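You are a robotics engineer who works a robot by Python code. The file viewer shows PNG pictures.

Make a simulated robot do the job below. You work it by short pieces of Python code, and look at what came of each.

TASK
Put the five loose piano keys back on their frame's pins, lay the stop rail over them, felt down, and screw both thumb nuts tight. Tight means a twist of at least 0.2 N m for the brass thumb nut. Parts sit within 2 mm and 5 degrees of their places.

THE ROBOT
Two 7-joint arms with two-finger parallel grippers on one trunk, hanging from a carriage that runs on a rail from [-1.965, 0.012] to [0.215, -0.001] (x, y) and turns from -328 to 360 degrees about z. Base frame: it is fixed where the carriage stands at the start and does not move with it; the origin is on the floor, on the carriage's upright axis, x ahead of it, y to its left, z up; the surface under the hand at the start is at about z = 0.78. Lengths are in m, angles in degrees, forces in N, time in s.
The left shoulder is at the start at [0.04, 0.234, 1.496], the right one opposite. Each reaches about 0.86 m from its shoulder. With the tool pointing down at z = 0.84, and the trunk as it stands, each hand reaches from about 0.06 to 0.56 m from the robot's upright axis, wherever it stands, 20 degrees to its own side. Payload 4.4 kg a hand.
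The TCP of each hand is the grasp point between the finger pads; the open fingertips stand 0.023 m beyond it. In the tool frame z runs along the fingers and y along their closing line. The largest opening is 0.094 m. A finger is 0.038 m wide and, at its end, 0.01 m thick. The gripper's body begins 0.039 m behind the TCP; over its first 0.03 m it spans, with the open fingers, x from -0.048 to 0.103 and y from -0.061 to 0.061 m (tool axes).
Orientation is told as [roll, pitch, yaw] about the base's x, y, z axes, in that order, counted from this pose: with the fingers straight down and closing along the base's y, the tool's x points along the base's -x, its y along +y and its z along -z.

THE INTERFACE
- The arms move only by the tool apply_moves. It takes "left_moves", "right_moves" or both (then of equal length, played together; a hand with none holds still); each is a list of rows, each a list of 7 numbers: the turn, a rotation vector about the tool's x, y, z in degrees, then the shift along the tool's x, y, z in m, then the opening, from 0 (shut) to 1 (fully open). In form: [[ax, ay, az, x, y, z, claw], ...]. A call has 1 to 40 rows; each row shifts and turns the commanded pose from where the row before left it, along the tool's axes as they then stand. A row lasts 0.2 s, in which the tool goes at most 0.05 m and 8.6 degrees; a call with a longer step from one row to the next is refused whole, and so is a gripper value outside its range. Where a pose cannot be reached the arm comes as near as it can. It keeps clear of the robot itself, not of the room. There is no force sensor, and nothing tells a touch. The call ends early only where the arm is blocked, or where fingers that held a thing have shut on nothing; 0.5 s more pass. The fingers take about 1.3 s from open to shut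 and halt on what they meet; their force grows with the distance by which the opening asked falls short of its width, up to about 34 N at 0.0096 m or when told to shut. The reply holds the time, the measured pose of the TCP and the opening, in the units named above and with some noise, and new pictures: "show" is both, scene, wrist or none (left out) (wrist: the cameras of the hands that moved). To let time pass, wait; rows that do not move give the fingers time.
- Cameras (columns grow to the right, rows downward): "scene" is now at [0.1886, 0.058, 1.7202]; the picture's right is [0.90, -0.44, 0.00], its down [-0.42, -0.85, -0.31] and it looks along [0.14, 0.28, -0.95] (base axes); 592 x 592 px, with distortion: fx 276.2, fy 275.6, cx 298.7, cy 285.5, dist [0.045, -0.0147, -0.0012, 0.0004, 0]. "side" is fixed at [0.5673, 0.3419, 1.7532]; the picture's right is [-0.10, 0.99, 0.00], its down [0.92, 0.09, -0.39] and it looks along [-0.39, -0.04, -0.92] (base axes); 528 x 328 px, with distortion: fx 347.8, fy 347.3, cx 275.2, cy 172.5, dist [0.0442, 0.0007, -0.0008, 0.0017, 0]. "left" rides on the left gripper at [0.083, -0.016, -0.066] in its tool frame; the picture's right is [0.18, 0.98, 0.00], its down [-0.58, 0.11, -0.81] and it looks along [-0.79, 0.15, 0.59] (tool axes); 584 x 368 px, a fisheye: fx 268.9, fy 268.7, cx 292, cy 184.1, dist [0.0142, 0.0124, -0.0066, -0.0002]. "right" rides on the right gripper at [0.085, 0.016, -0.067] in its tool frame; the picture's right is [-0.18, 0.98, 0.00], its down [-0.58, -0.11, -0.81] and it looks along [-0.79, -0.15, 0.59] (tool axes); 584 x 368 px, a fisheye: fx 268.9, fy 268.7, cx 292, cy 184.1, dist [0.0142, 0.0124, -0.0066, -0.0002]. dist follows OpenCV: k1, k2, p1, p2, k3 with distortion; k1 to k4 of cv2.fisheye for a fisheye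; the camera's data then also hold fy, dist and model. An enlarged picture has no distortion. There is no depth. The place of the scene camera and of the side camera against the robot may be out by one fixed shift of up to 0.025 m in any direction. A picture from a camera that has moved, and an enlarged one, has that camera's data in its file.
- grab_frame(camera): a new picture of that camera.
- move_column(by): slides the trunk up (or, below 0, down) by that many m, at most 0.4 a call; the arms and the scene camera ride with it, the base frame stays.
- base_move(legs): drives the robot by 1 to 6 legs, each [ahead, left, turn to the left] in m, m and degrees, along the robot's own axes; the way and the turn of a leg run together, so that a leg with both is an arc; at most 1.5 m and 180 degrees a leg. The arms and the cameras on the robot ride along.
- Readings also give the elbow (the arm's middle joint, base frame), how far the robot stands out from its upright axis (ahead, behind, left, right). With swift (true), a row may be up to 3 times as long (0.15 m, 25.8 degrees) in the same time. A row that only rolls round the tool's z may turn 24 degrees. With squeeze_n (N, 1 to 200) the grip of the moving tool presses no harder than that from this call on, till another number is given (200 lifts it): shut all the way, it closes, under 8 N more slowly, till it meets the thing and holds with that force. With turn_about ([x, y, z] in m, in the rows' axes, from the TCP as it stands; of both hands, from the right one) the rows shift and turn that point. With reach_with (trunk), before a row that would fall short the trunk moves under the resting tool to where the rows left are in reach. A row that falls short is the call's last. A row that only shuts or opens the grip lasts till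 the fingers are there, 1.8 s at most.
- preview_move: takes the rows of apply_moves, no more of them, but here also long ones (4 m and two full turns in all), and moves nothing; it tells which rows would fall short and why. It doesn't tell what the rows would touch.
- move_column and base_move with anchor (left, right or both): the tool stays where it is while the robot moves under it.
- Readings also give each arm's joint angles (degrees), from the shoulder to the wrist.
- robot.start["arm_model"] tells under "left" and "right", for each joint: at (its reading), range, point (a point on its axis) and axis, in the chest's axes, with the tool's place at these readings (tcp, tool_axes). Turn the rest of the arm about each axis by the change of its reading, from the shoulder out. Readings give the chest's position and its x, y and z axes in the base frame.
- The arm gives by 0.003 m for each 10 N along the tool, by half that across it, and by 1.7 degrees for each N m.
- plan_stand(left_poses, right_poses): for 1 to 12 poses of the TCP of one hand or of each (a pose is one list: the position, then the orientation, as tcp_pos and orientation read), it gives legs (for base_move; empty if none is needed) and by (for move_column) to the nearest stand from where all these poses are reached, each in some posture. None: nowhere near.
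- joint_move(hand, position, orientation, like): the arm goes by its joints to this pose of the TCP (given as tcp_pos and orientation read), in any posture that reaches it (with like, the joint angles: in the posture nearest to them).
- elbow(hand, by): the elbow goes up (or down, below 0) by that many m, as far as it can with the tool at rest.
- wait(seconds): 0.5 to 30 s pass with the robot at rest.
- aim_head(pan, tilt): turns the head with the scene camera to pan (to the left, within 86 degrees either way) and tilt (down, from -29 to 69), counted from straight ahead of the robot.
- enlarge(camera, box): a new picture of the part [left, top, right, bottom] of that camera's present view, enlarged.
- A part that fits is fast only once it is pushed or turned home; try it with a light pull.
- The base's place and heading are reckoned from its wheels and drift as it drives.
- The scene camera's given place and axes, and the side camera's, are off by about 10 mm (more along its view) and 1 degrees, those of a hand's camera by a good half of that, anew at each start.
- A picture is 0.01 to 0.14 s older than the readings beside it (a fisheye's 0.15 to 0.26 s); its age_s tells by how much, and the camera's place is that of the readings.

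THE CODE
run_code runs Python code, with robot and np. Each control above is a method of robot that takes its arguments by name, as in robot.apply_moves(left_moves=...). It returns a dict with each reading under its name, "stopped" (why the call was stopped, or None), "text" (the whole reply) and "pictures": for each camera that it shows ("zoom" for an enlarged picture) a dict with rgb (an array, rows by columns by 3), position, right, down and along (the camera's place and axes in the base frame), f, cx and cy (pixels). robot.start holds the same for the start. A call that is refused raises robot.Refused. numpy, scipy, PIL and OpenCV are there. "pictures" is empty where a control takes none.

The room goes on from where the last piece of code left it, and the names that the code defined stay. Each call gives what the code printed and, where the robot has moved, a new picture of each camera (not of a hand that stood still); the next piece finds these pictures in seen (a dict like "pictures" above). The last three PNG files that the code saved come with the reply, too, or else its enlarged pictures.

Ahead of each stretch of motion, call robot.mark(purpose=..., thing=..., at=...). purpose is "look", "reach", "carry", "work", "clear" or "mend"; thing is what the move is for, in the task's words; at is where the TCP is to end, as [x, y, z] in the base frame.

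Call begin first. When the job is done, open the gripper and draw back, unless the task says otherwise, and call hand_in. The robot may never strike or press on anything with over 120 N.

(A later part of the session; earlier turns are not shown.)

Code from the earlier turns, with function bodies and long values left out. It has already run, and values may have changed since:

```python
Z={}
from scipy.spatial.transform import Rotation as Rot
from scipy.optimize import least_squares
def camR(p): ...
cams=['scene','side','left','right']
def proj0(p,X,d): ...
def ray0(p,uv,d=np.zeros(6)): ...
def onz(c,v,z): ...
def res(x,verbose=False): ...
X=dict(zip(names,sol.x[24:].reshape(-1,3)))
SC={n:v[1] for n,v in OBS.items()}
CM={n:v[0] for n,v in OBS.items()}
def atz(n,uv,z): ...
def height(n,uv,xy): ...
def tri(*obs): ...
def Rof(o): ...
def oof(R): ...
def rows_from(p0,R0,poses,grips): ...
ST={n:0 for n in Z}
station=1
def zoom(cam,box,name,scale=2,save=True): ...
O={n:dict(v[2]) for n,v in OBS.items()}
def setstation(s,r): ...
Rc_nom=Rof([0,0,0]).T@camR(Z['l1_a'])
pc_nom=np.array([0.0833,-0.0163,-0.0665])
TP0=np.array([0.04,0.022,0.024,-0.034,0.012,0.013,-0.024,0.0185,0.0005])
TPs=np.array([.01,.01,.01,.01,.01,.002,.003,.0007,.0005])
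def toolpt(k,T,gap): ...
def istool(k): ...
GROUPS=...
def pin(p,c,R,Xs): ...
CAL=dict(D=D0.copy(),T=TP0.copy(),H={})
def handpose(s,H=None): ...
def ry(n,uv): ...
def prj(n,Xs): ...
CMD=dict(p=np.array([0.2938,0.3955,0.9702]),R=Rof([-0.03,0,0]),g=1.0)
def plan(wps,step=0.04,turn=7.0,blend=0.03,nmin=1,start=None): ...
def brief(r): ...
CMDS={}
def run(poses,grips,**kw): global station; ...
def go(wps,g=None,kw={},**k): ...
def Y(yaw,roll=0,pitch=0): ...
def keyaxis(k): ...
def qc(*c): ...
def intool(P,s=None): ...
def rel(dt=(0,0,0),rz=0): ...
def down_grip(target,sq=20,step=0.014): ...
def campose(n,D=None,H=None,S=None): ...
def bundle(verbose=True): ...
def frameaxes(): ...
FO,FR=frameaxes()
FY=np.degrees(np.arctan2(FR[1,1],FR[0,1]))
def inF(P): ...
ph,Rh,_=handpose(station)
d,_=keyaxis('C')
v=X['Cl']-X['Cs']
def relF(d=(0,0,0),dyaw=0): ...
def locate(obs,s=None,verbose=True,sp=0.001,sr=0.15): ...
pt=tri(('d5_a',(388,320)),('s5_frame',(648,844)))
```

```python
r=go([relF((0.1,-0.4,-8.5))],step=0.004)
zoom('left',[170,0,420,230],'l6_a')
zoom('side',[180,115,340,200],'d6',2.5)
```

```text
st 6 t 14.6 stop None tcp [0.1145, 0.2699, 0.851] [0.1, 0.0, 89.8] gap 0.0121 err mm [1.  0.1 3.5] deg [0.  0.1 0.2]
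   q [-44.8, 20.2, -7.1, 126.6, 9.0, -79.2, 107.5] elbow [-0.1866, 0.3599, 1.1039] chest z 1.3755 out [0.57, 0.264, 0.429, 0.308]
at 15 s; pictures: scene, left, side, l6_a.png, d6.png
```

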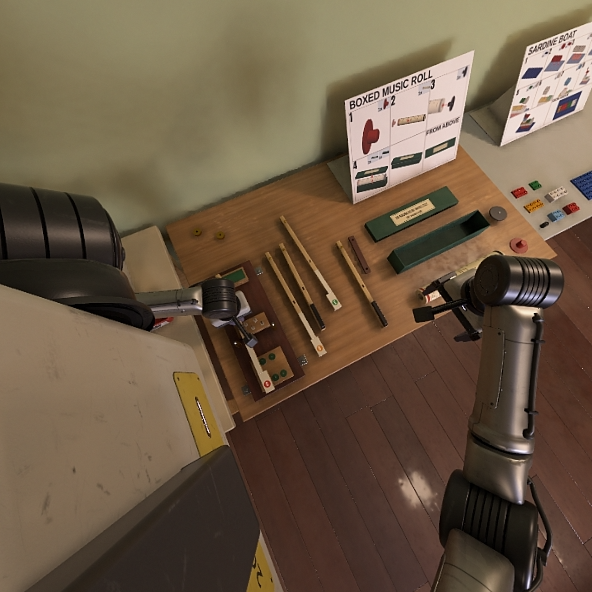

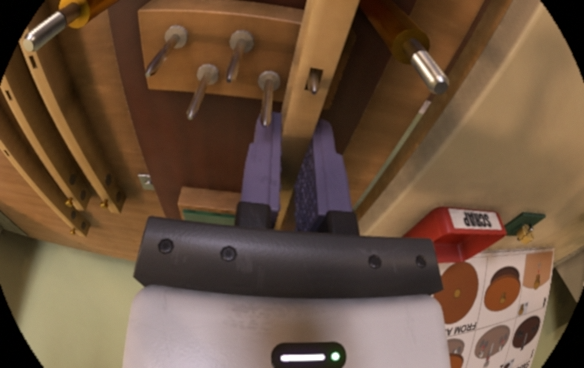

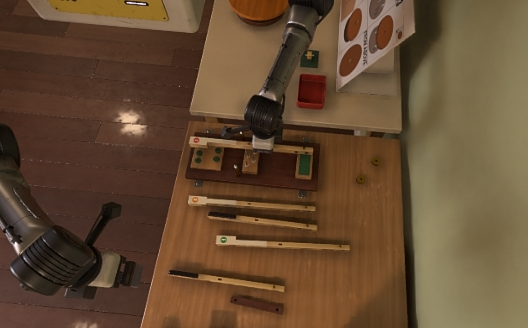

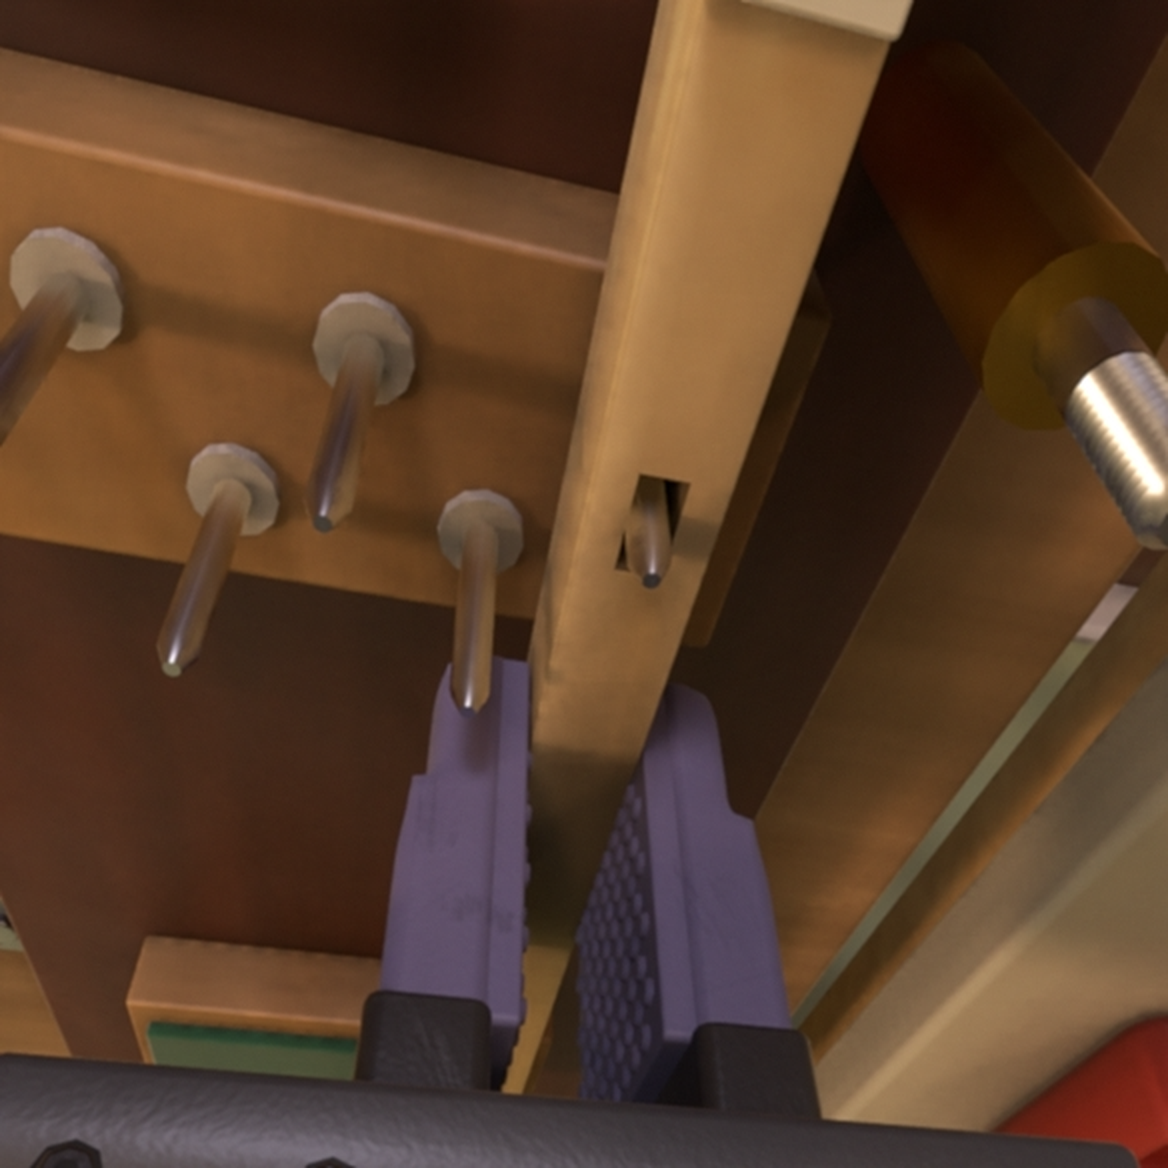

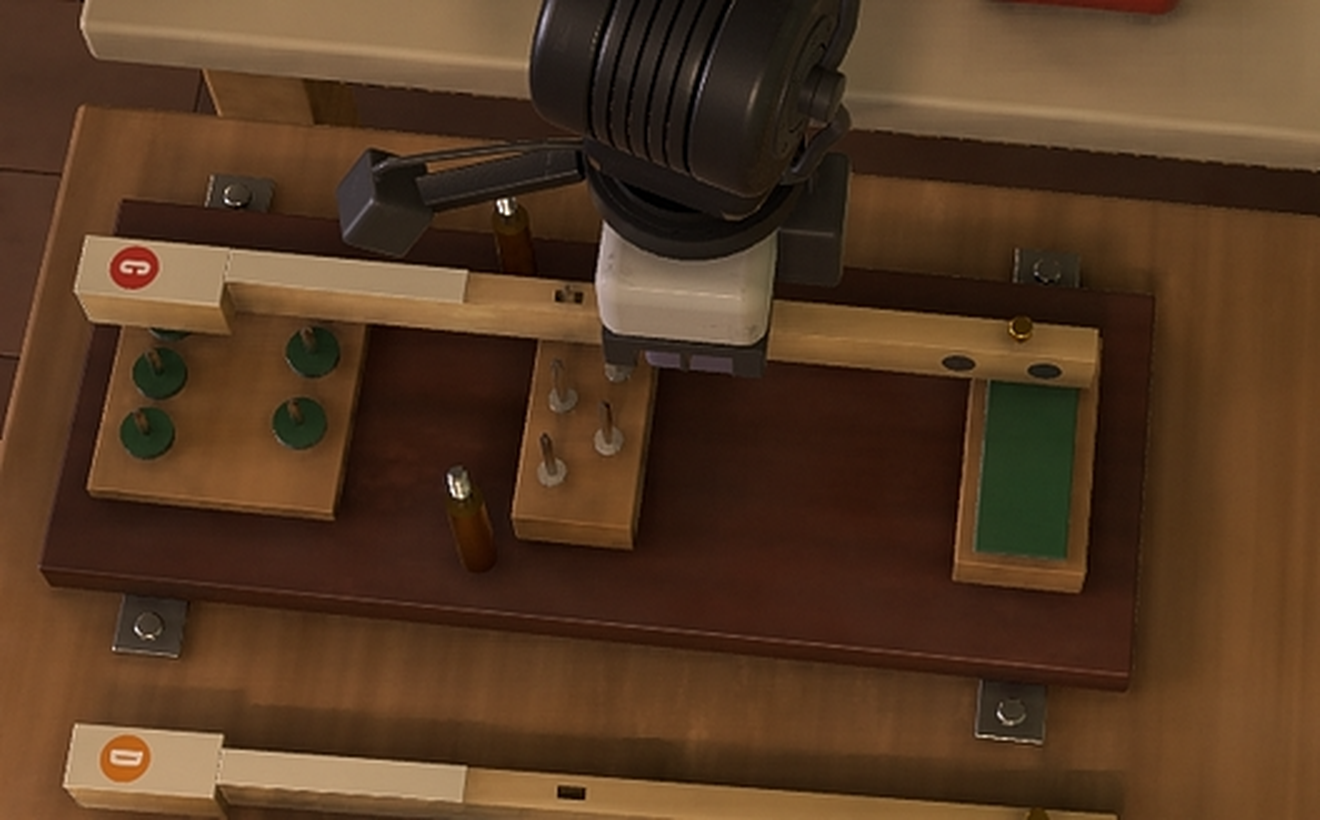

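```python
locate({'l6_a':dict(tD=(323,524),t2=(172,670),t1=(469,711),bE=(66,291),bD=(364,351),b2=(233,491),b1=(481,533))})
zoom('side',[180,122,270,178],'d6_a',2.5)
zoom('scene',[212,300,310,398],'s6_frame')
print('slot',inF(tri(('d6',(569,296)),('l6_a',qc((639,474),(691,482),(663,575),(615,569))))))
```

```text
hand in F [-28.54  48.26  30.4 ] [ 0.18 -0.42 89.75] vs cmd [0.02 0.73 1.45] [0.42 0.18 0.15] max res 2.8
slot [-28.51  -0.26  22.74]
at 15 s; pictures: d6_a.png, s6_frame.png
```

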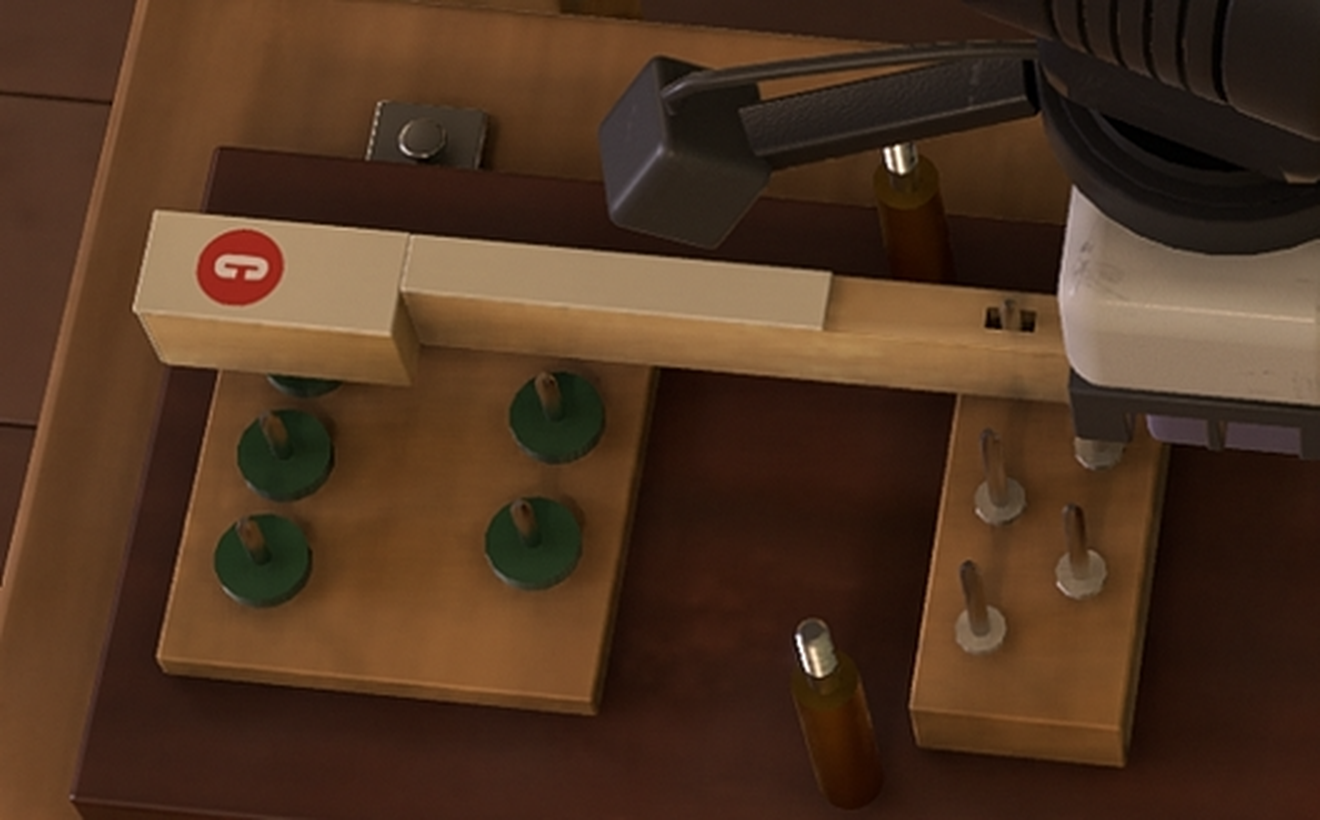

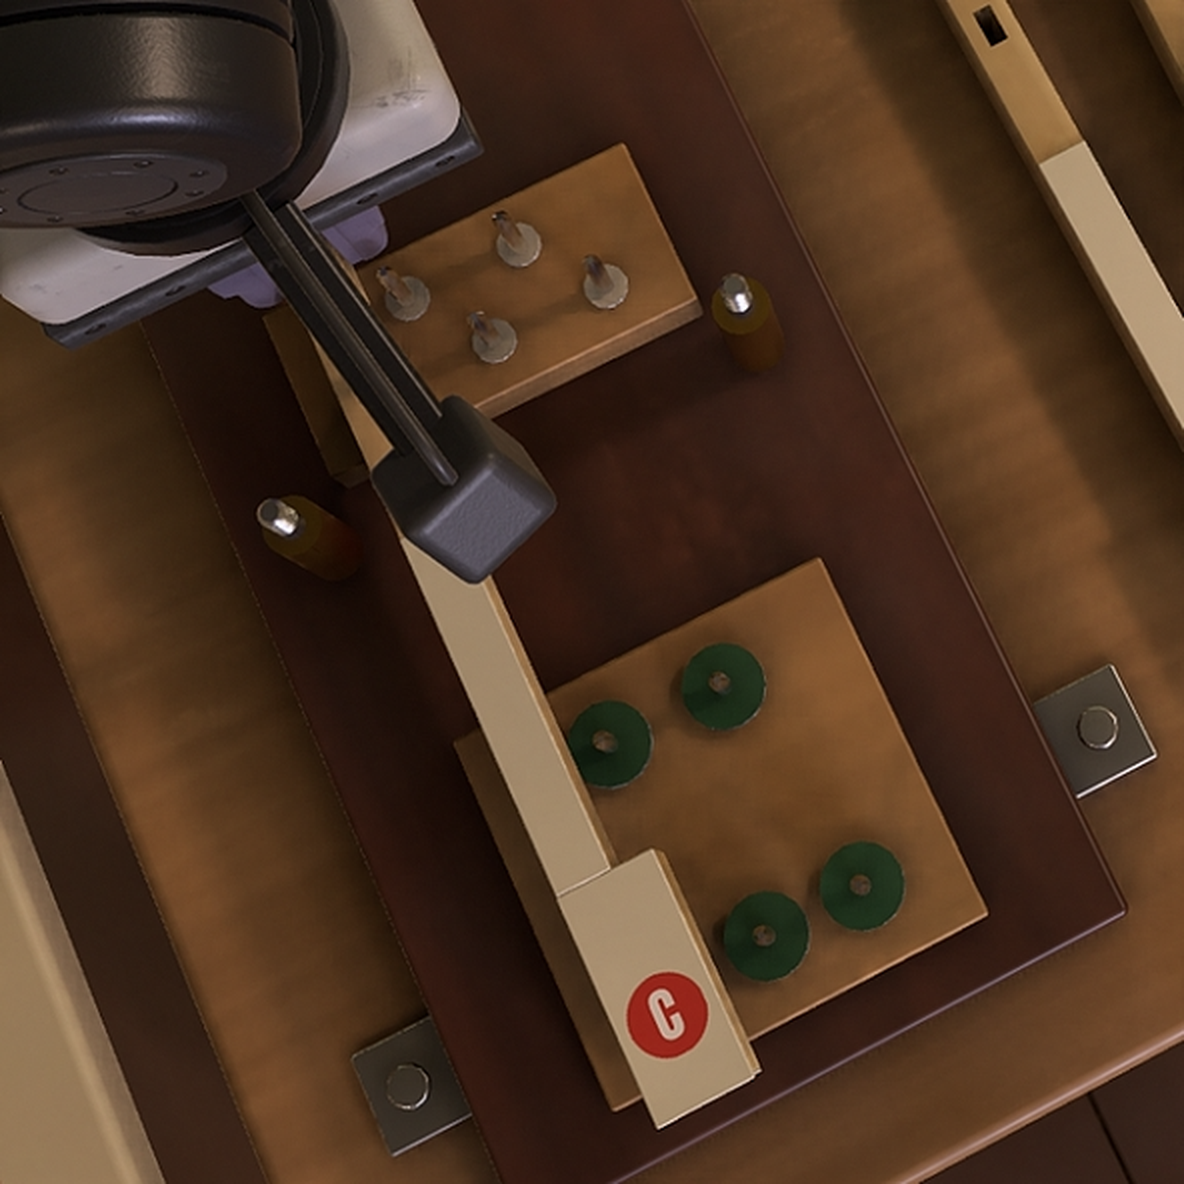

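```python
print('label',inF(tri(('d6_a',(240,267)),('s6_frame',(666,1013.3)))))
def release(gap):
    return run([(CMD['p'].copy(),CMD['R'].copy())],[gap/0.094])
robot.mark(purpose='clear',thing='piano key C',at=[float(CMD['p'][0]),float(CMD['p'][1]),0.89])
r=release(0.021)
zoom('left',[170,0,420,230],'l7_a')
d,yw=keyaxis('D'); g=X['Ds']+0.0485*d; print(g,yw)
robot.mark(purpose='reach',thing='piano key D',at=[float(g[0]),float(g[1]),0.811])
r=go([(CMD['p']+[0,0,0.045],CMD['R']),([g[0]-0.02,g[1],0.885],Y(yw)),([g[0],g[1],0.836],Y(yw))],g=0.024/0.094,step=0.035,blend=0.025)
zoom('left',[130,0,450,240],'l8_a')
zoom('side',[180,115,340,200],'d8',2.5)
```

```text
label [ -23.27 -152.12   24.4 ]
st 7 t 15.4 stop None tcp [0.1134, 0.2696, 0.8481] [0.1, 0.0, 89.8] gap 0.021 err mm [-0.1 -0.2  0.6] deg [0.  0.1 0.2]
   q [-44.7, 20.1, -7.1, 126.2, 9.0, -78.9, 107.5] elbow [-0.1863, 0.3618, 1.1015] chest z 1.3753 out [0.57, 0.264, 0.429, 0.308]
[0.279  0.2901 0.801 ] 91.20785668867713
st 8 t 17.7 stop None tcp [0.2795, 0.2908, 0.8355] [0.0, 0.0, 91.1] gap 0.0241 err mm [ 0.5  0.7 -0.5] deg [ 0.    0.   -0.11]
   q [-17.8, 19.6, -7.3, 110.7, 16.1, -89.8, 104.4] elbow [-0.0396, 0.3566, 1.0305] chest z 1.3771 out [0.57, 0.102, 0.425, 0.308]
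at 18 s; pictures: scene, left, side, l7_a.png, l8_a.png, d8.png
```

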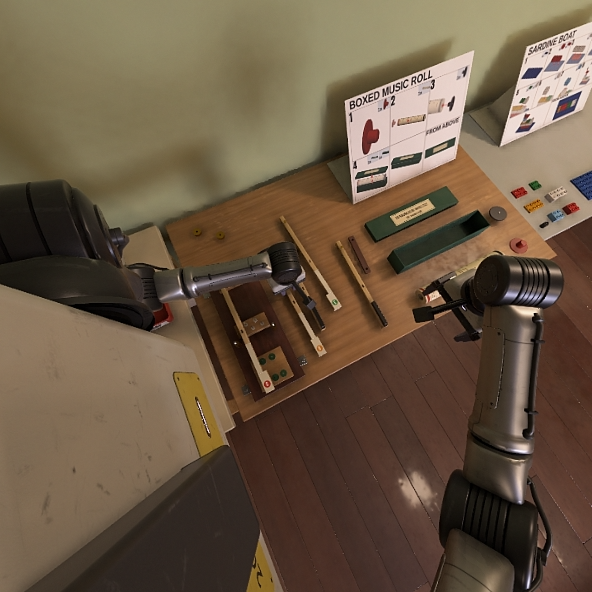

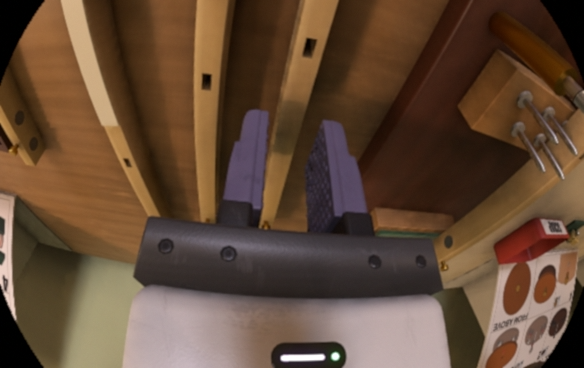

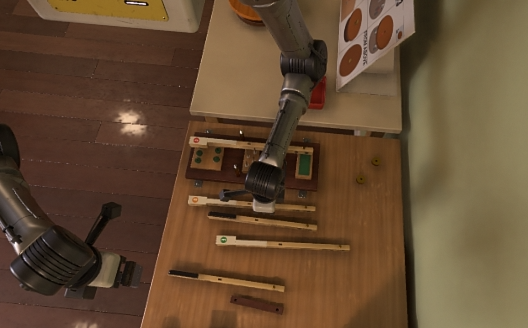

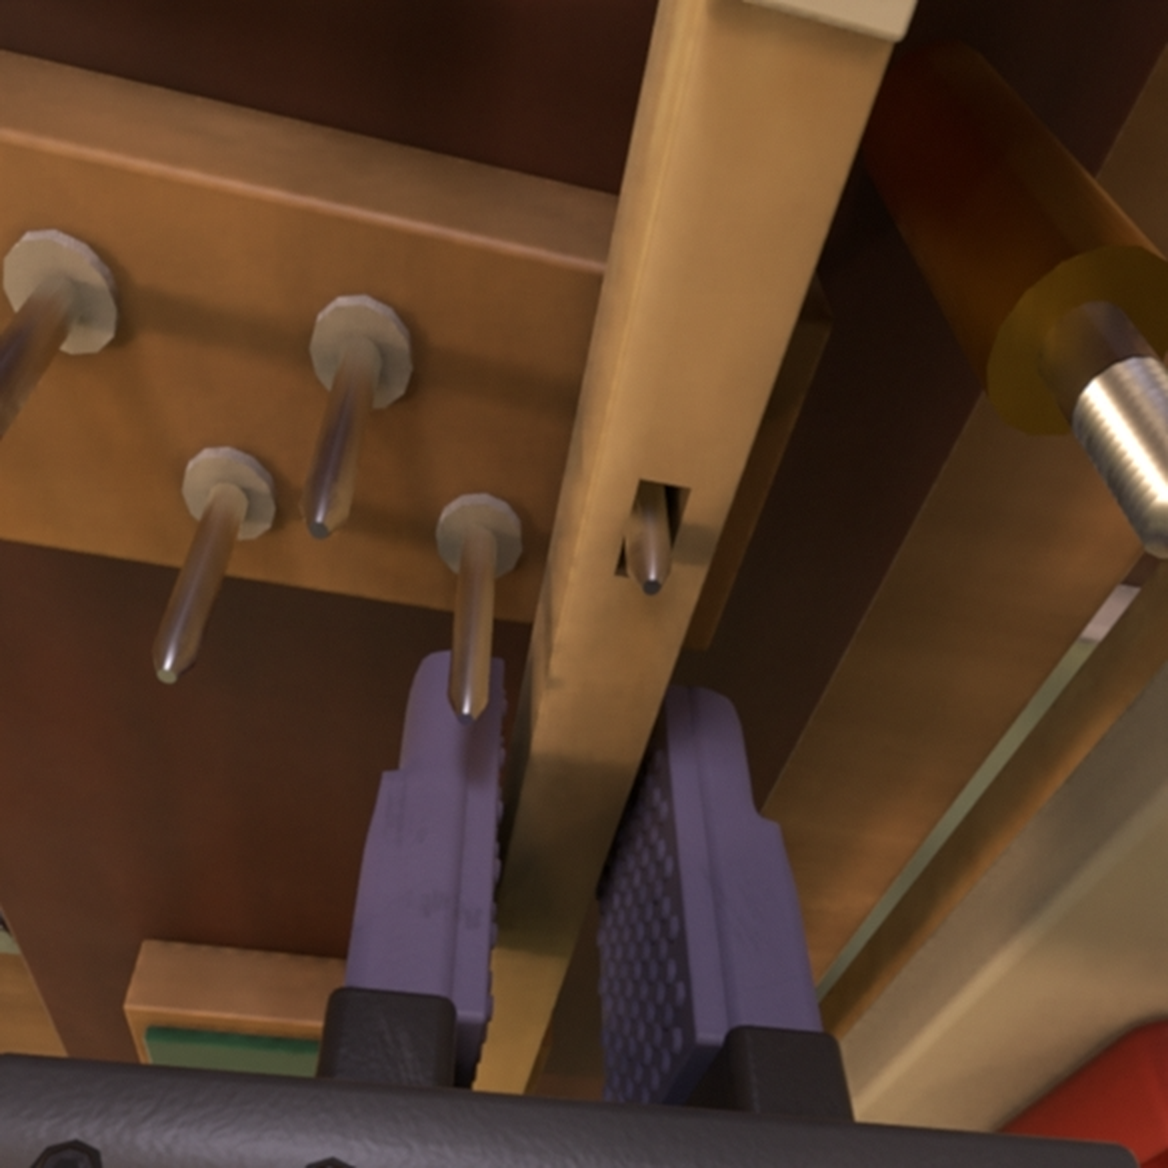

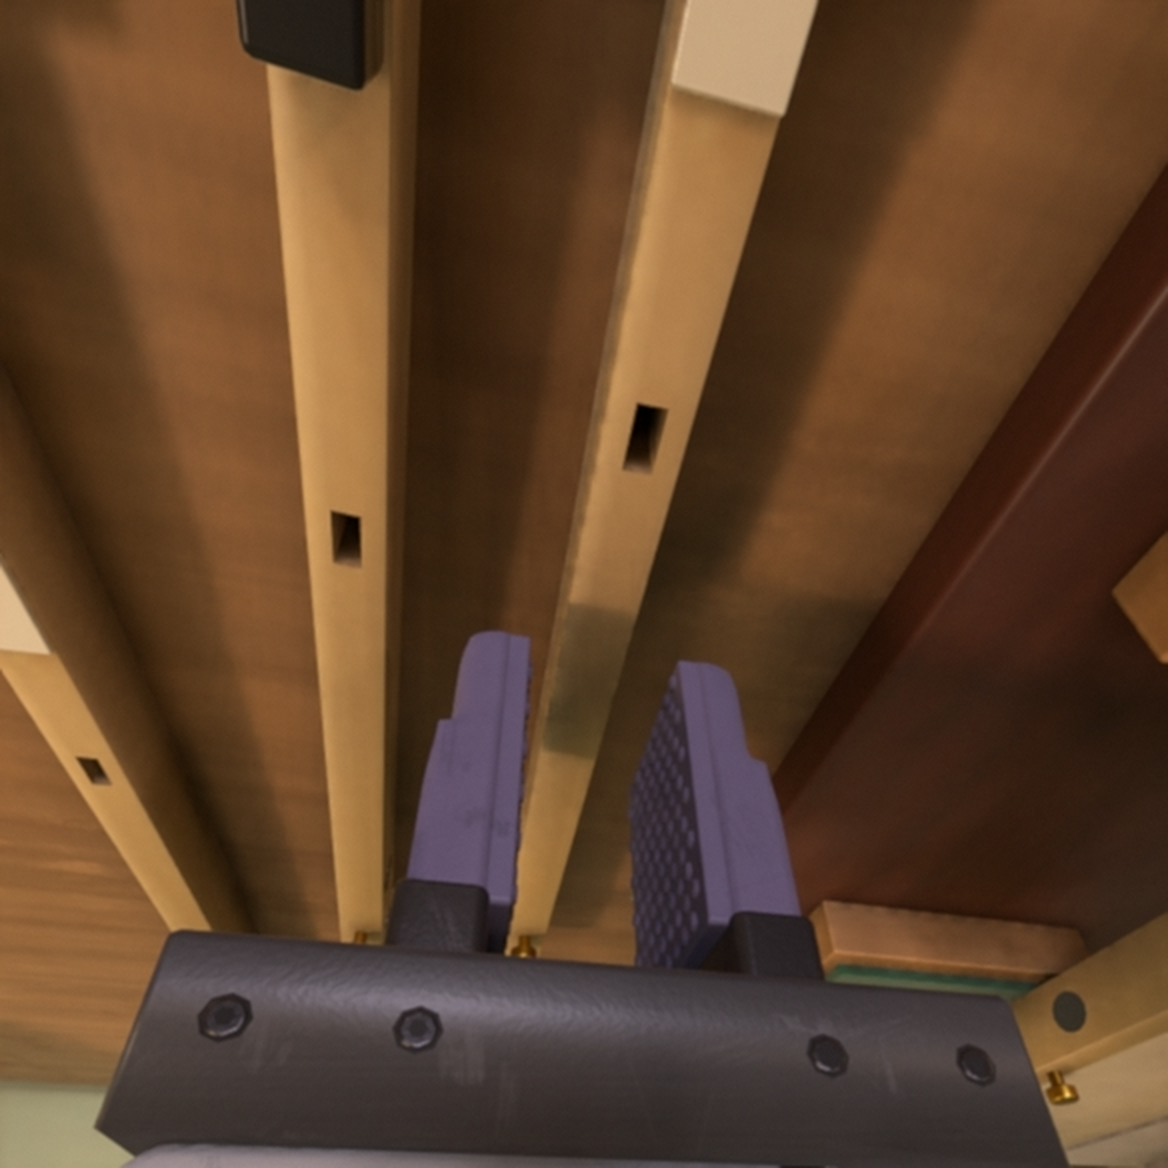

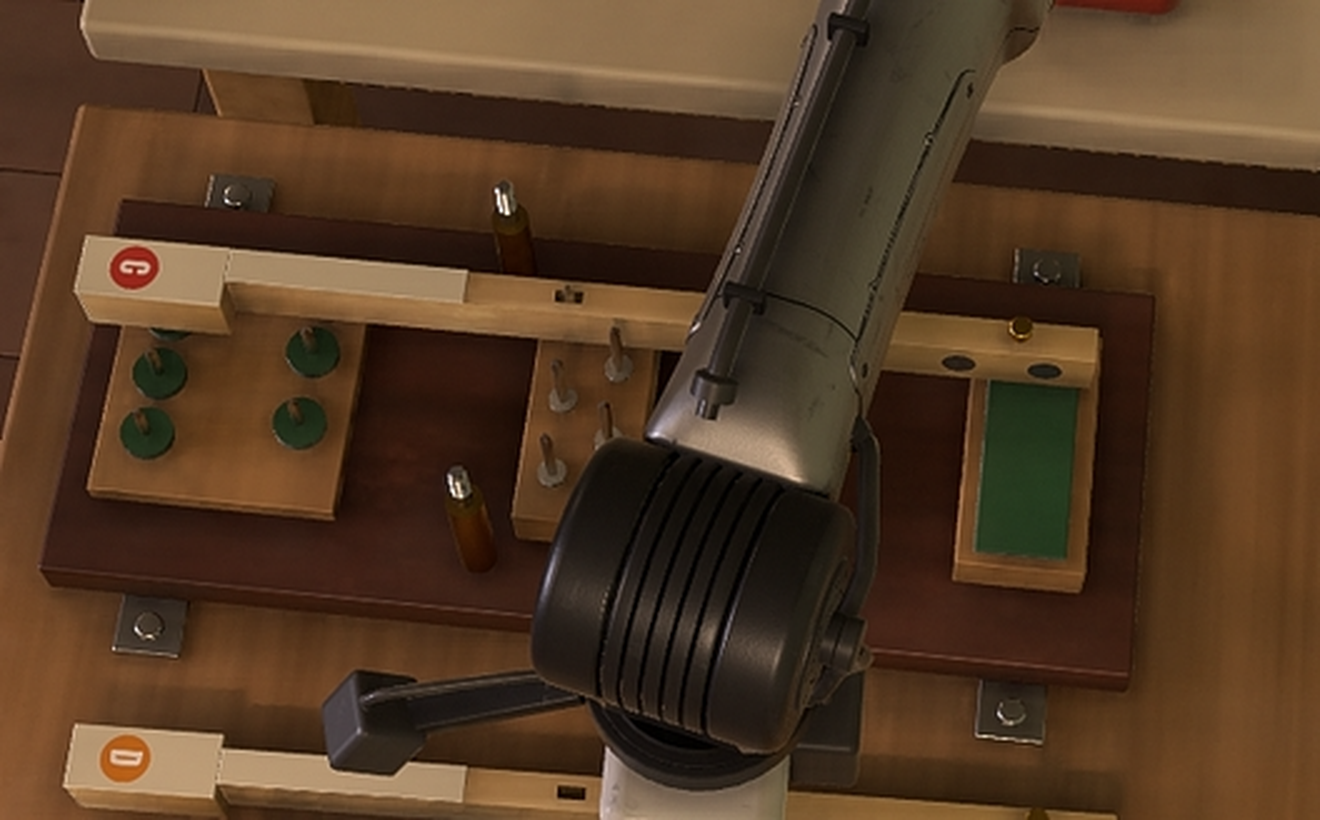

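```python
locate({'l8_a':dict(Ds=qc((637,402),(668,408),(652,474),(621,469)),B1s=qc((331,511),(361,516),(362,568),(333,563)),Es=qc((75,756),(97,759),(113,786),(91,783)))})
def keyintool(k):
    s=intool(X[k+'s']); t=intool((X[k+'t1']+X[k+'t2'])/2); d=s-t; a=np.degrees(np.arctan2(d[1],d[0])); y0=s[1]-s[0]*d[1]/d[0]
    print('slot',s*1000,'angle',a,'y at tcp',y0*1000); return s,a,y0
s,a,y0=keyintool('D')
zoom('left',[490,70,584,190],'l8_c',1.6)
```

```text
hand in F [136.98  68.94  17.09] [ 0.06  0.05 91.06] vs cmd [ 0.23 -0.07 -0.35] [-0.05  0.06 -0.15] max res 0.8
slot [48.3964  0.0641 34.7277] angle -0.1493590403605688 y at tcp 0.19025993358626442
at 18 s; pictures: l8_c.png
```

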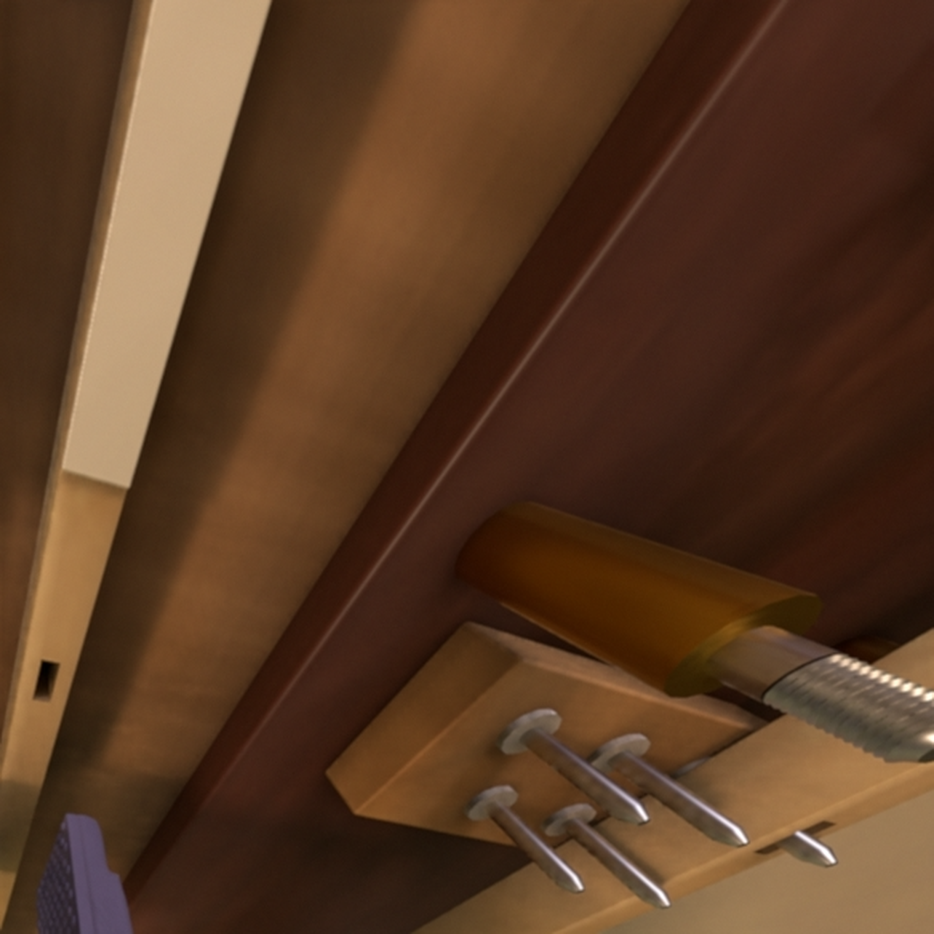

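```python
def toW(f): return FO+FR@np.array(f,float)/1000
def carry_key(name,px,py,sx,sz,top=56.5):
    t=toW((px,py+sx,top+sz)); zc=toW((0,0,50.6+11+22.5+sz))[2]
    robot.mark(purpose='carry',thing=name,at=[float(a) for a in toW((px,py+sx,22.7+sz))])
    p=CMD['p']; mid=p+(t-p)*max(0.1,(p[0]-0.26)/(p[0]-t[0])); mid[2]=zc
    wps=[(p+[0,0,0.048],CMD['R']),(mid,Y(FY)),([t[0],t[1],zc],Y(FY)),(t,Y(FY))]
    return go(wps,g=0.0,step=0.035,blend=0.025)
r=down_grip(rel((0,0.0001,0.0252),-0.1))
if r['stopped'] is None and 0.011<r['left_finger_gap']<0.0135:
    r=carry_key('piano key D',0,0,48.3,9.5)
    zoom('left',[170,0,420,230],'l10_a')
    zoom('side',[180,122,270,178],'d10_a',2.5)
    zoom('scene',[212,300,310,398],'s10_frame')
```

```text
st 9 t 19.6 stop None tcp [0.2786, 0.2907, 0.8102] [0.1, -0.1, 91.3] gap 0.0124 err mm [-0.3  0.6 -0.6] deg [ 0.1   0.1  -0.01]
   q [-17.5, 19.4, -8.3, 106.3, 15.6, -85.6, 104.4] elbow [-0.037, 0.3554, 1.0281] chest z 1.3748 out [0.57, 0.101, 0.423, 0.308]
st 10 t 22.1 stop None tcp [0.1417, 0.2708, 0.8852] [0.3, 0.1, 89.9] gap 0.0123 err mm [-0.4  0.5  0.6] deg [-0.1   0.3   0.31]
   q [-41.0, 21.3, -6.2, 131.6, 11.9, -87.9, 108.3] elbow [-0.1673, 0.3677, 1.0927] chest z 1.3753 out [0.57, 0.242, 0.437, 0.308]
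at 22 s; pictures: scene, left, side, l10_a.png, d10_a.png, s10_frame.png
```

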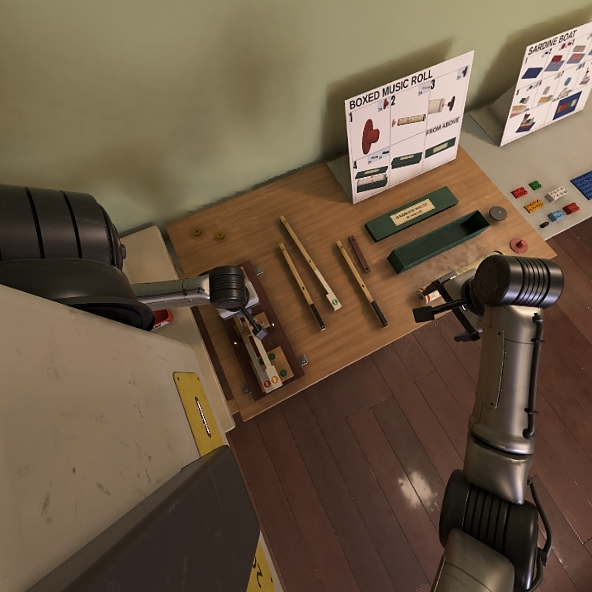

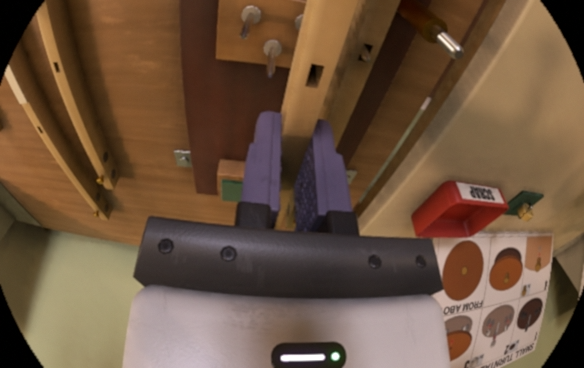

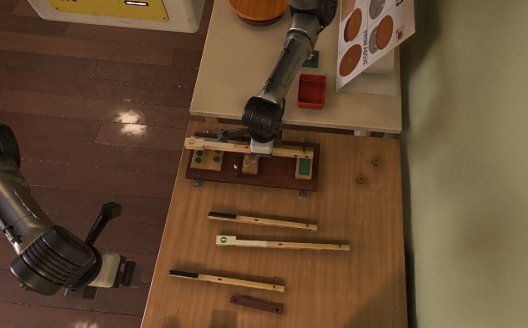

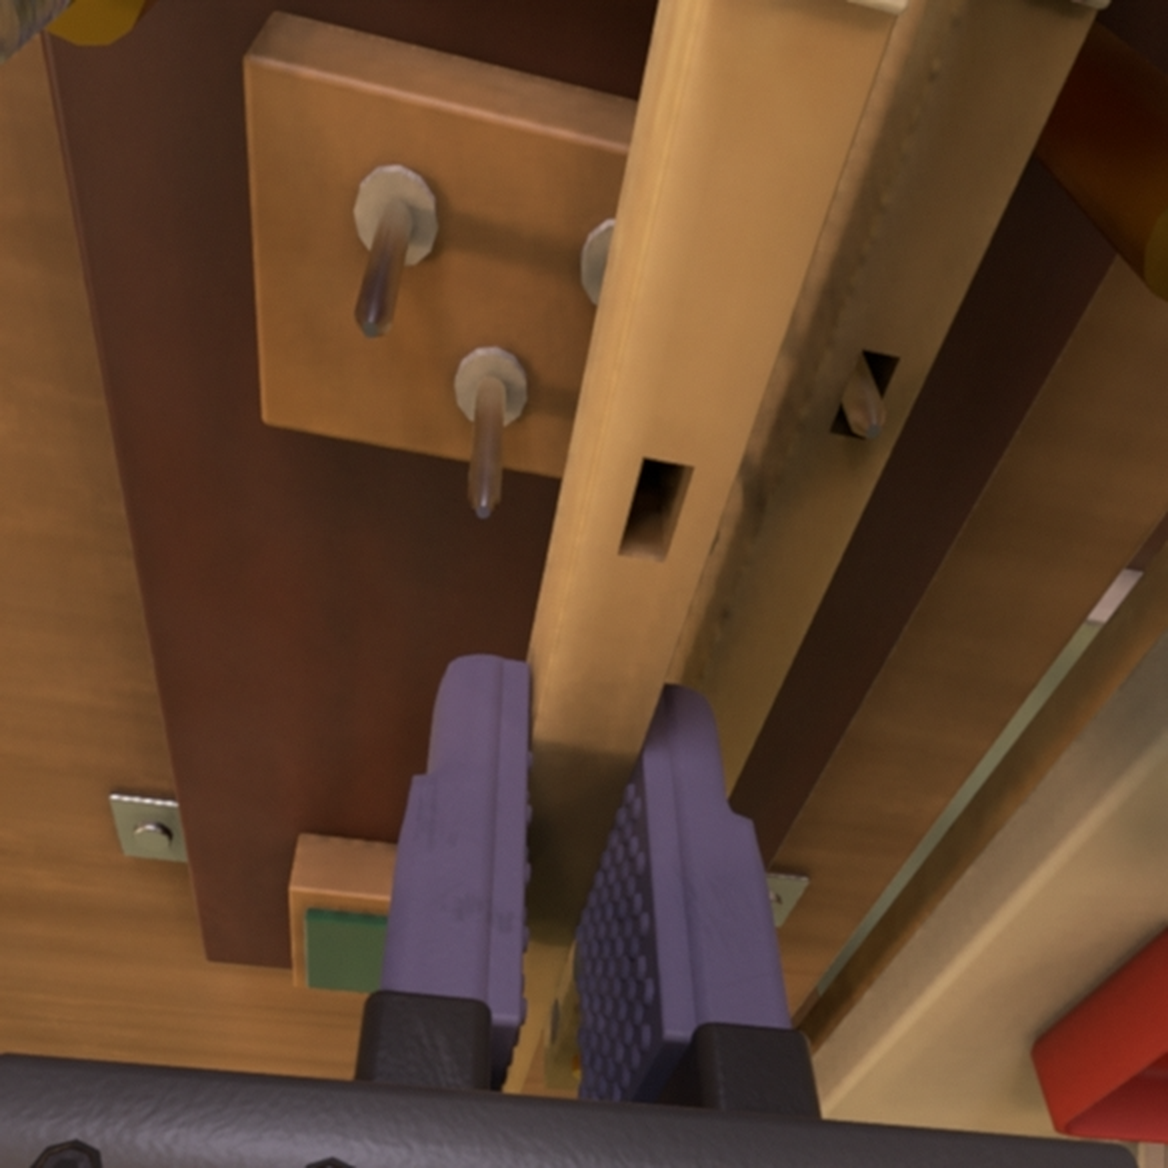

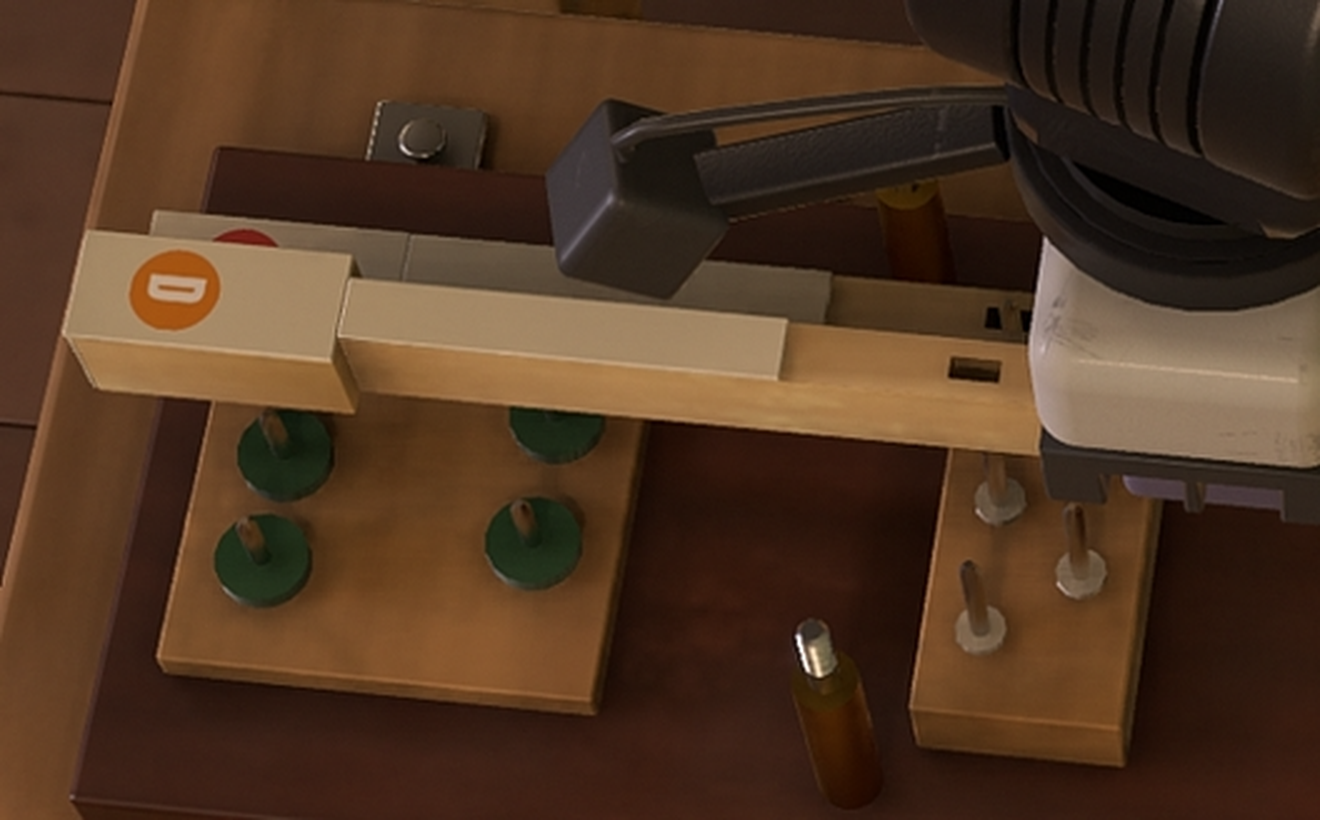

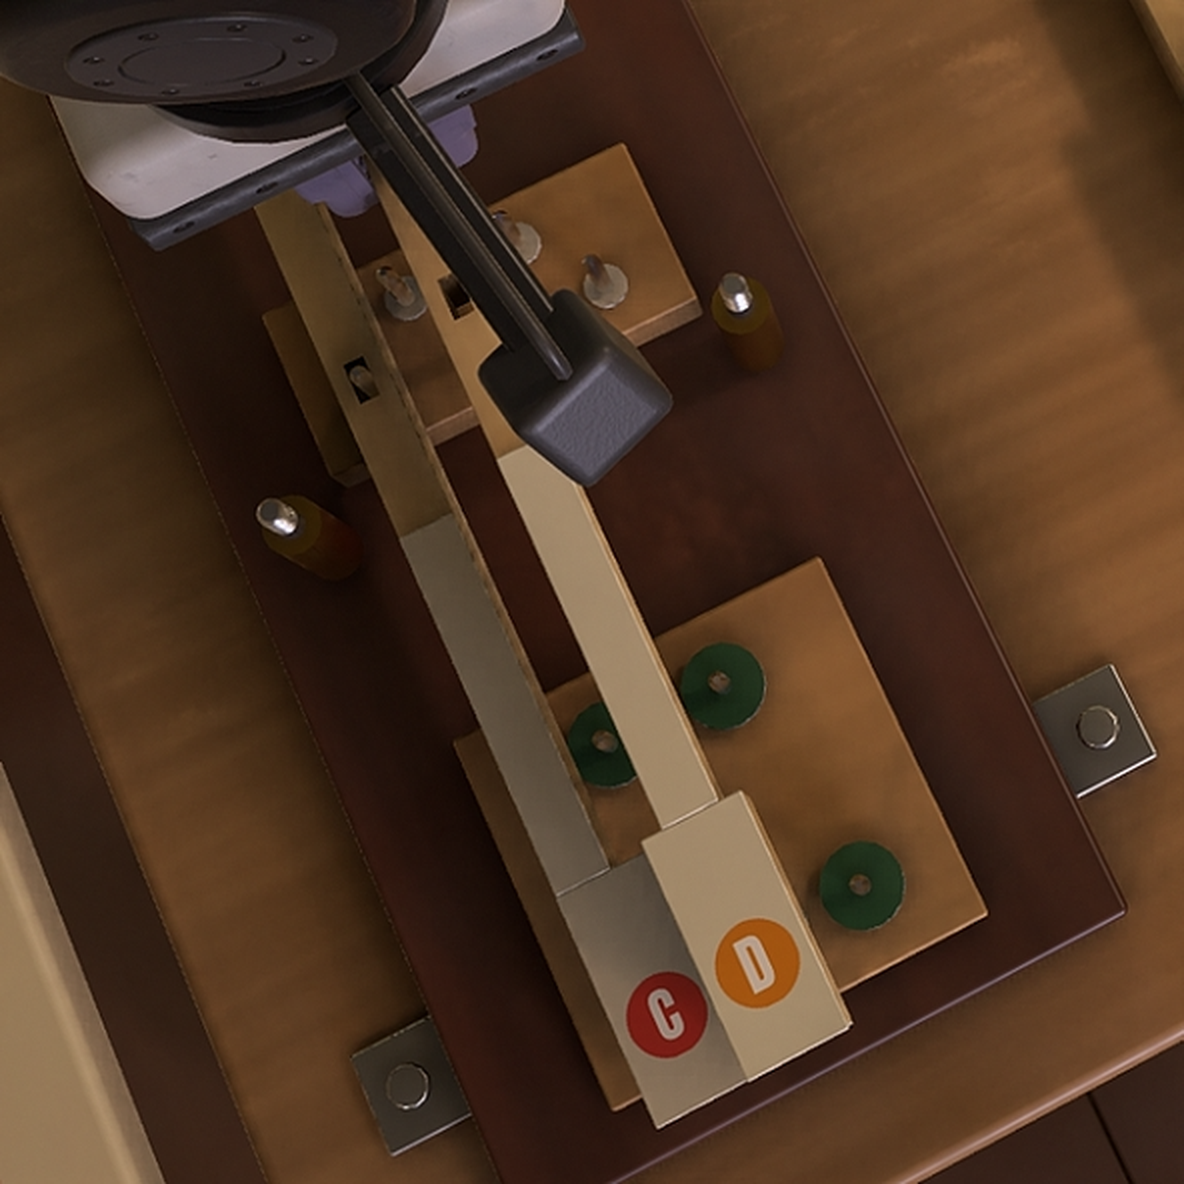

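```python
X['tC']=X['bC']+X['tD']-X['bD']
locate({'l10_a':dict(tE=(371,329),t2=(483,513),bE=(396,218),b2=(490,389),tC=(873,431),br3=(151,837),K2=(308,986))})
def slot_tool(n,uv):
    c,v=ry(n,uv); ph,Rh,_=handpose(ST[n]); return (c-ph)@Rh, v@Rh
sl=qc((642,457),(694,466),(666,561),(618,554))
L=inF(tri(('d10_a',(174.5,290)),('s10_frame',(757,962))));S=tri(('d10_a',(974,369)),('l10_a',sl)); print('label',L,'slot',inF(S),intool(S)*1000)
```

```text
hand in F [-0.25 48.09 65.97] [ 0.38 -0.01 89.82] vs cmd [-0.25 -0.21 -0.03] [0.01 0.38 0.23] max res 2.3
label [   0.37 -152.74   59.04] slot [-0.34 -0.78 56.25] [48.867   0.2207  9.7145]
at 22 s; pictures: none, as the robot has not moved
```

```python
r=go([relF((0.55,0.55,-2.5),-0.22),relF((0.55,0.45,-33.7),-0.22)],step=0.005,blend=0.001)
zoom('left',[170,0,420,230],'l11_a')
zoom('side',[180,122,270,178],'d11_a',2.5)
zoom('scene',[212,300,310,398],'s11_frame')
```

```text
st 11 t 24.2 stop None tcp [0.142, 0.2708, 0.8516] [0.1, 0.1, 89.4] gap 0.0123 err mm [-0.6  0.   0.7] deg [-0.1   0.1   0.03]
   q [-40.0, 20.3, -7.1, 125.4, 10.9, -82.6, 106.9] elbow [-0.1636, 0.3636, 1.0859] chest z 1.3752 out [0.57, 0.239, 0.43, 0.308]
at 24 s; pictures: scene, left, side, l11_a.png, d11_a.png, s11_frame.png
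```

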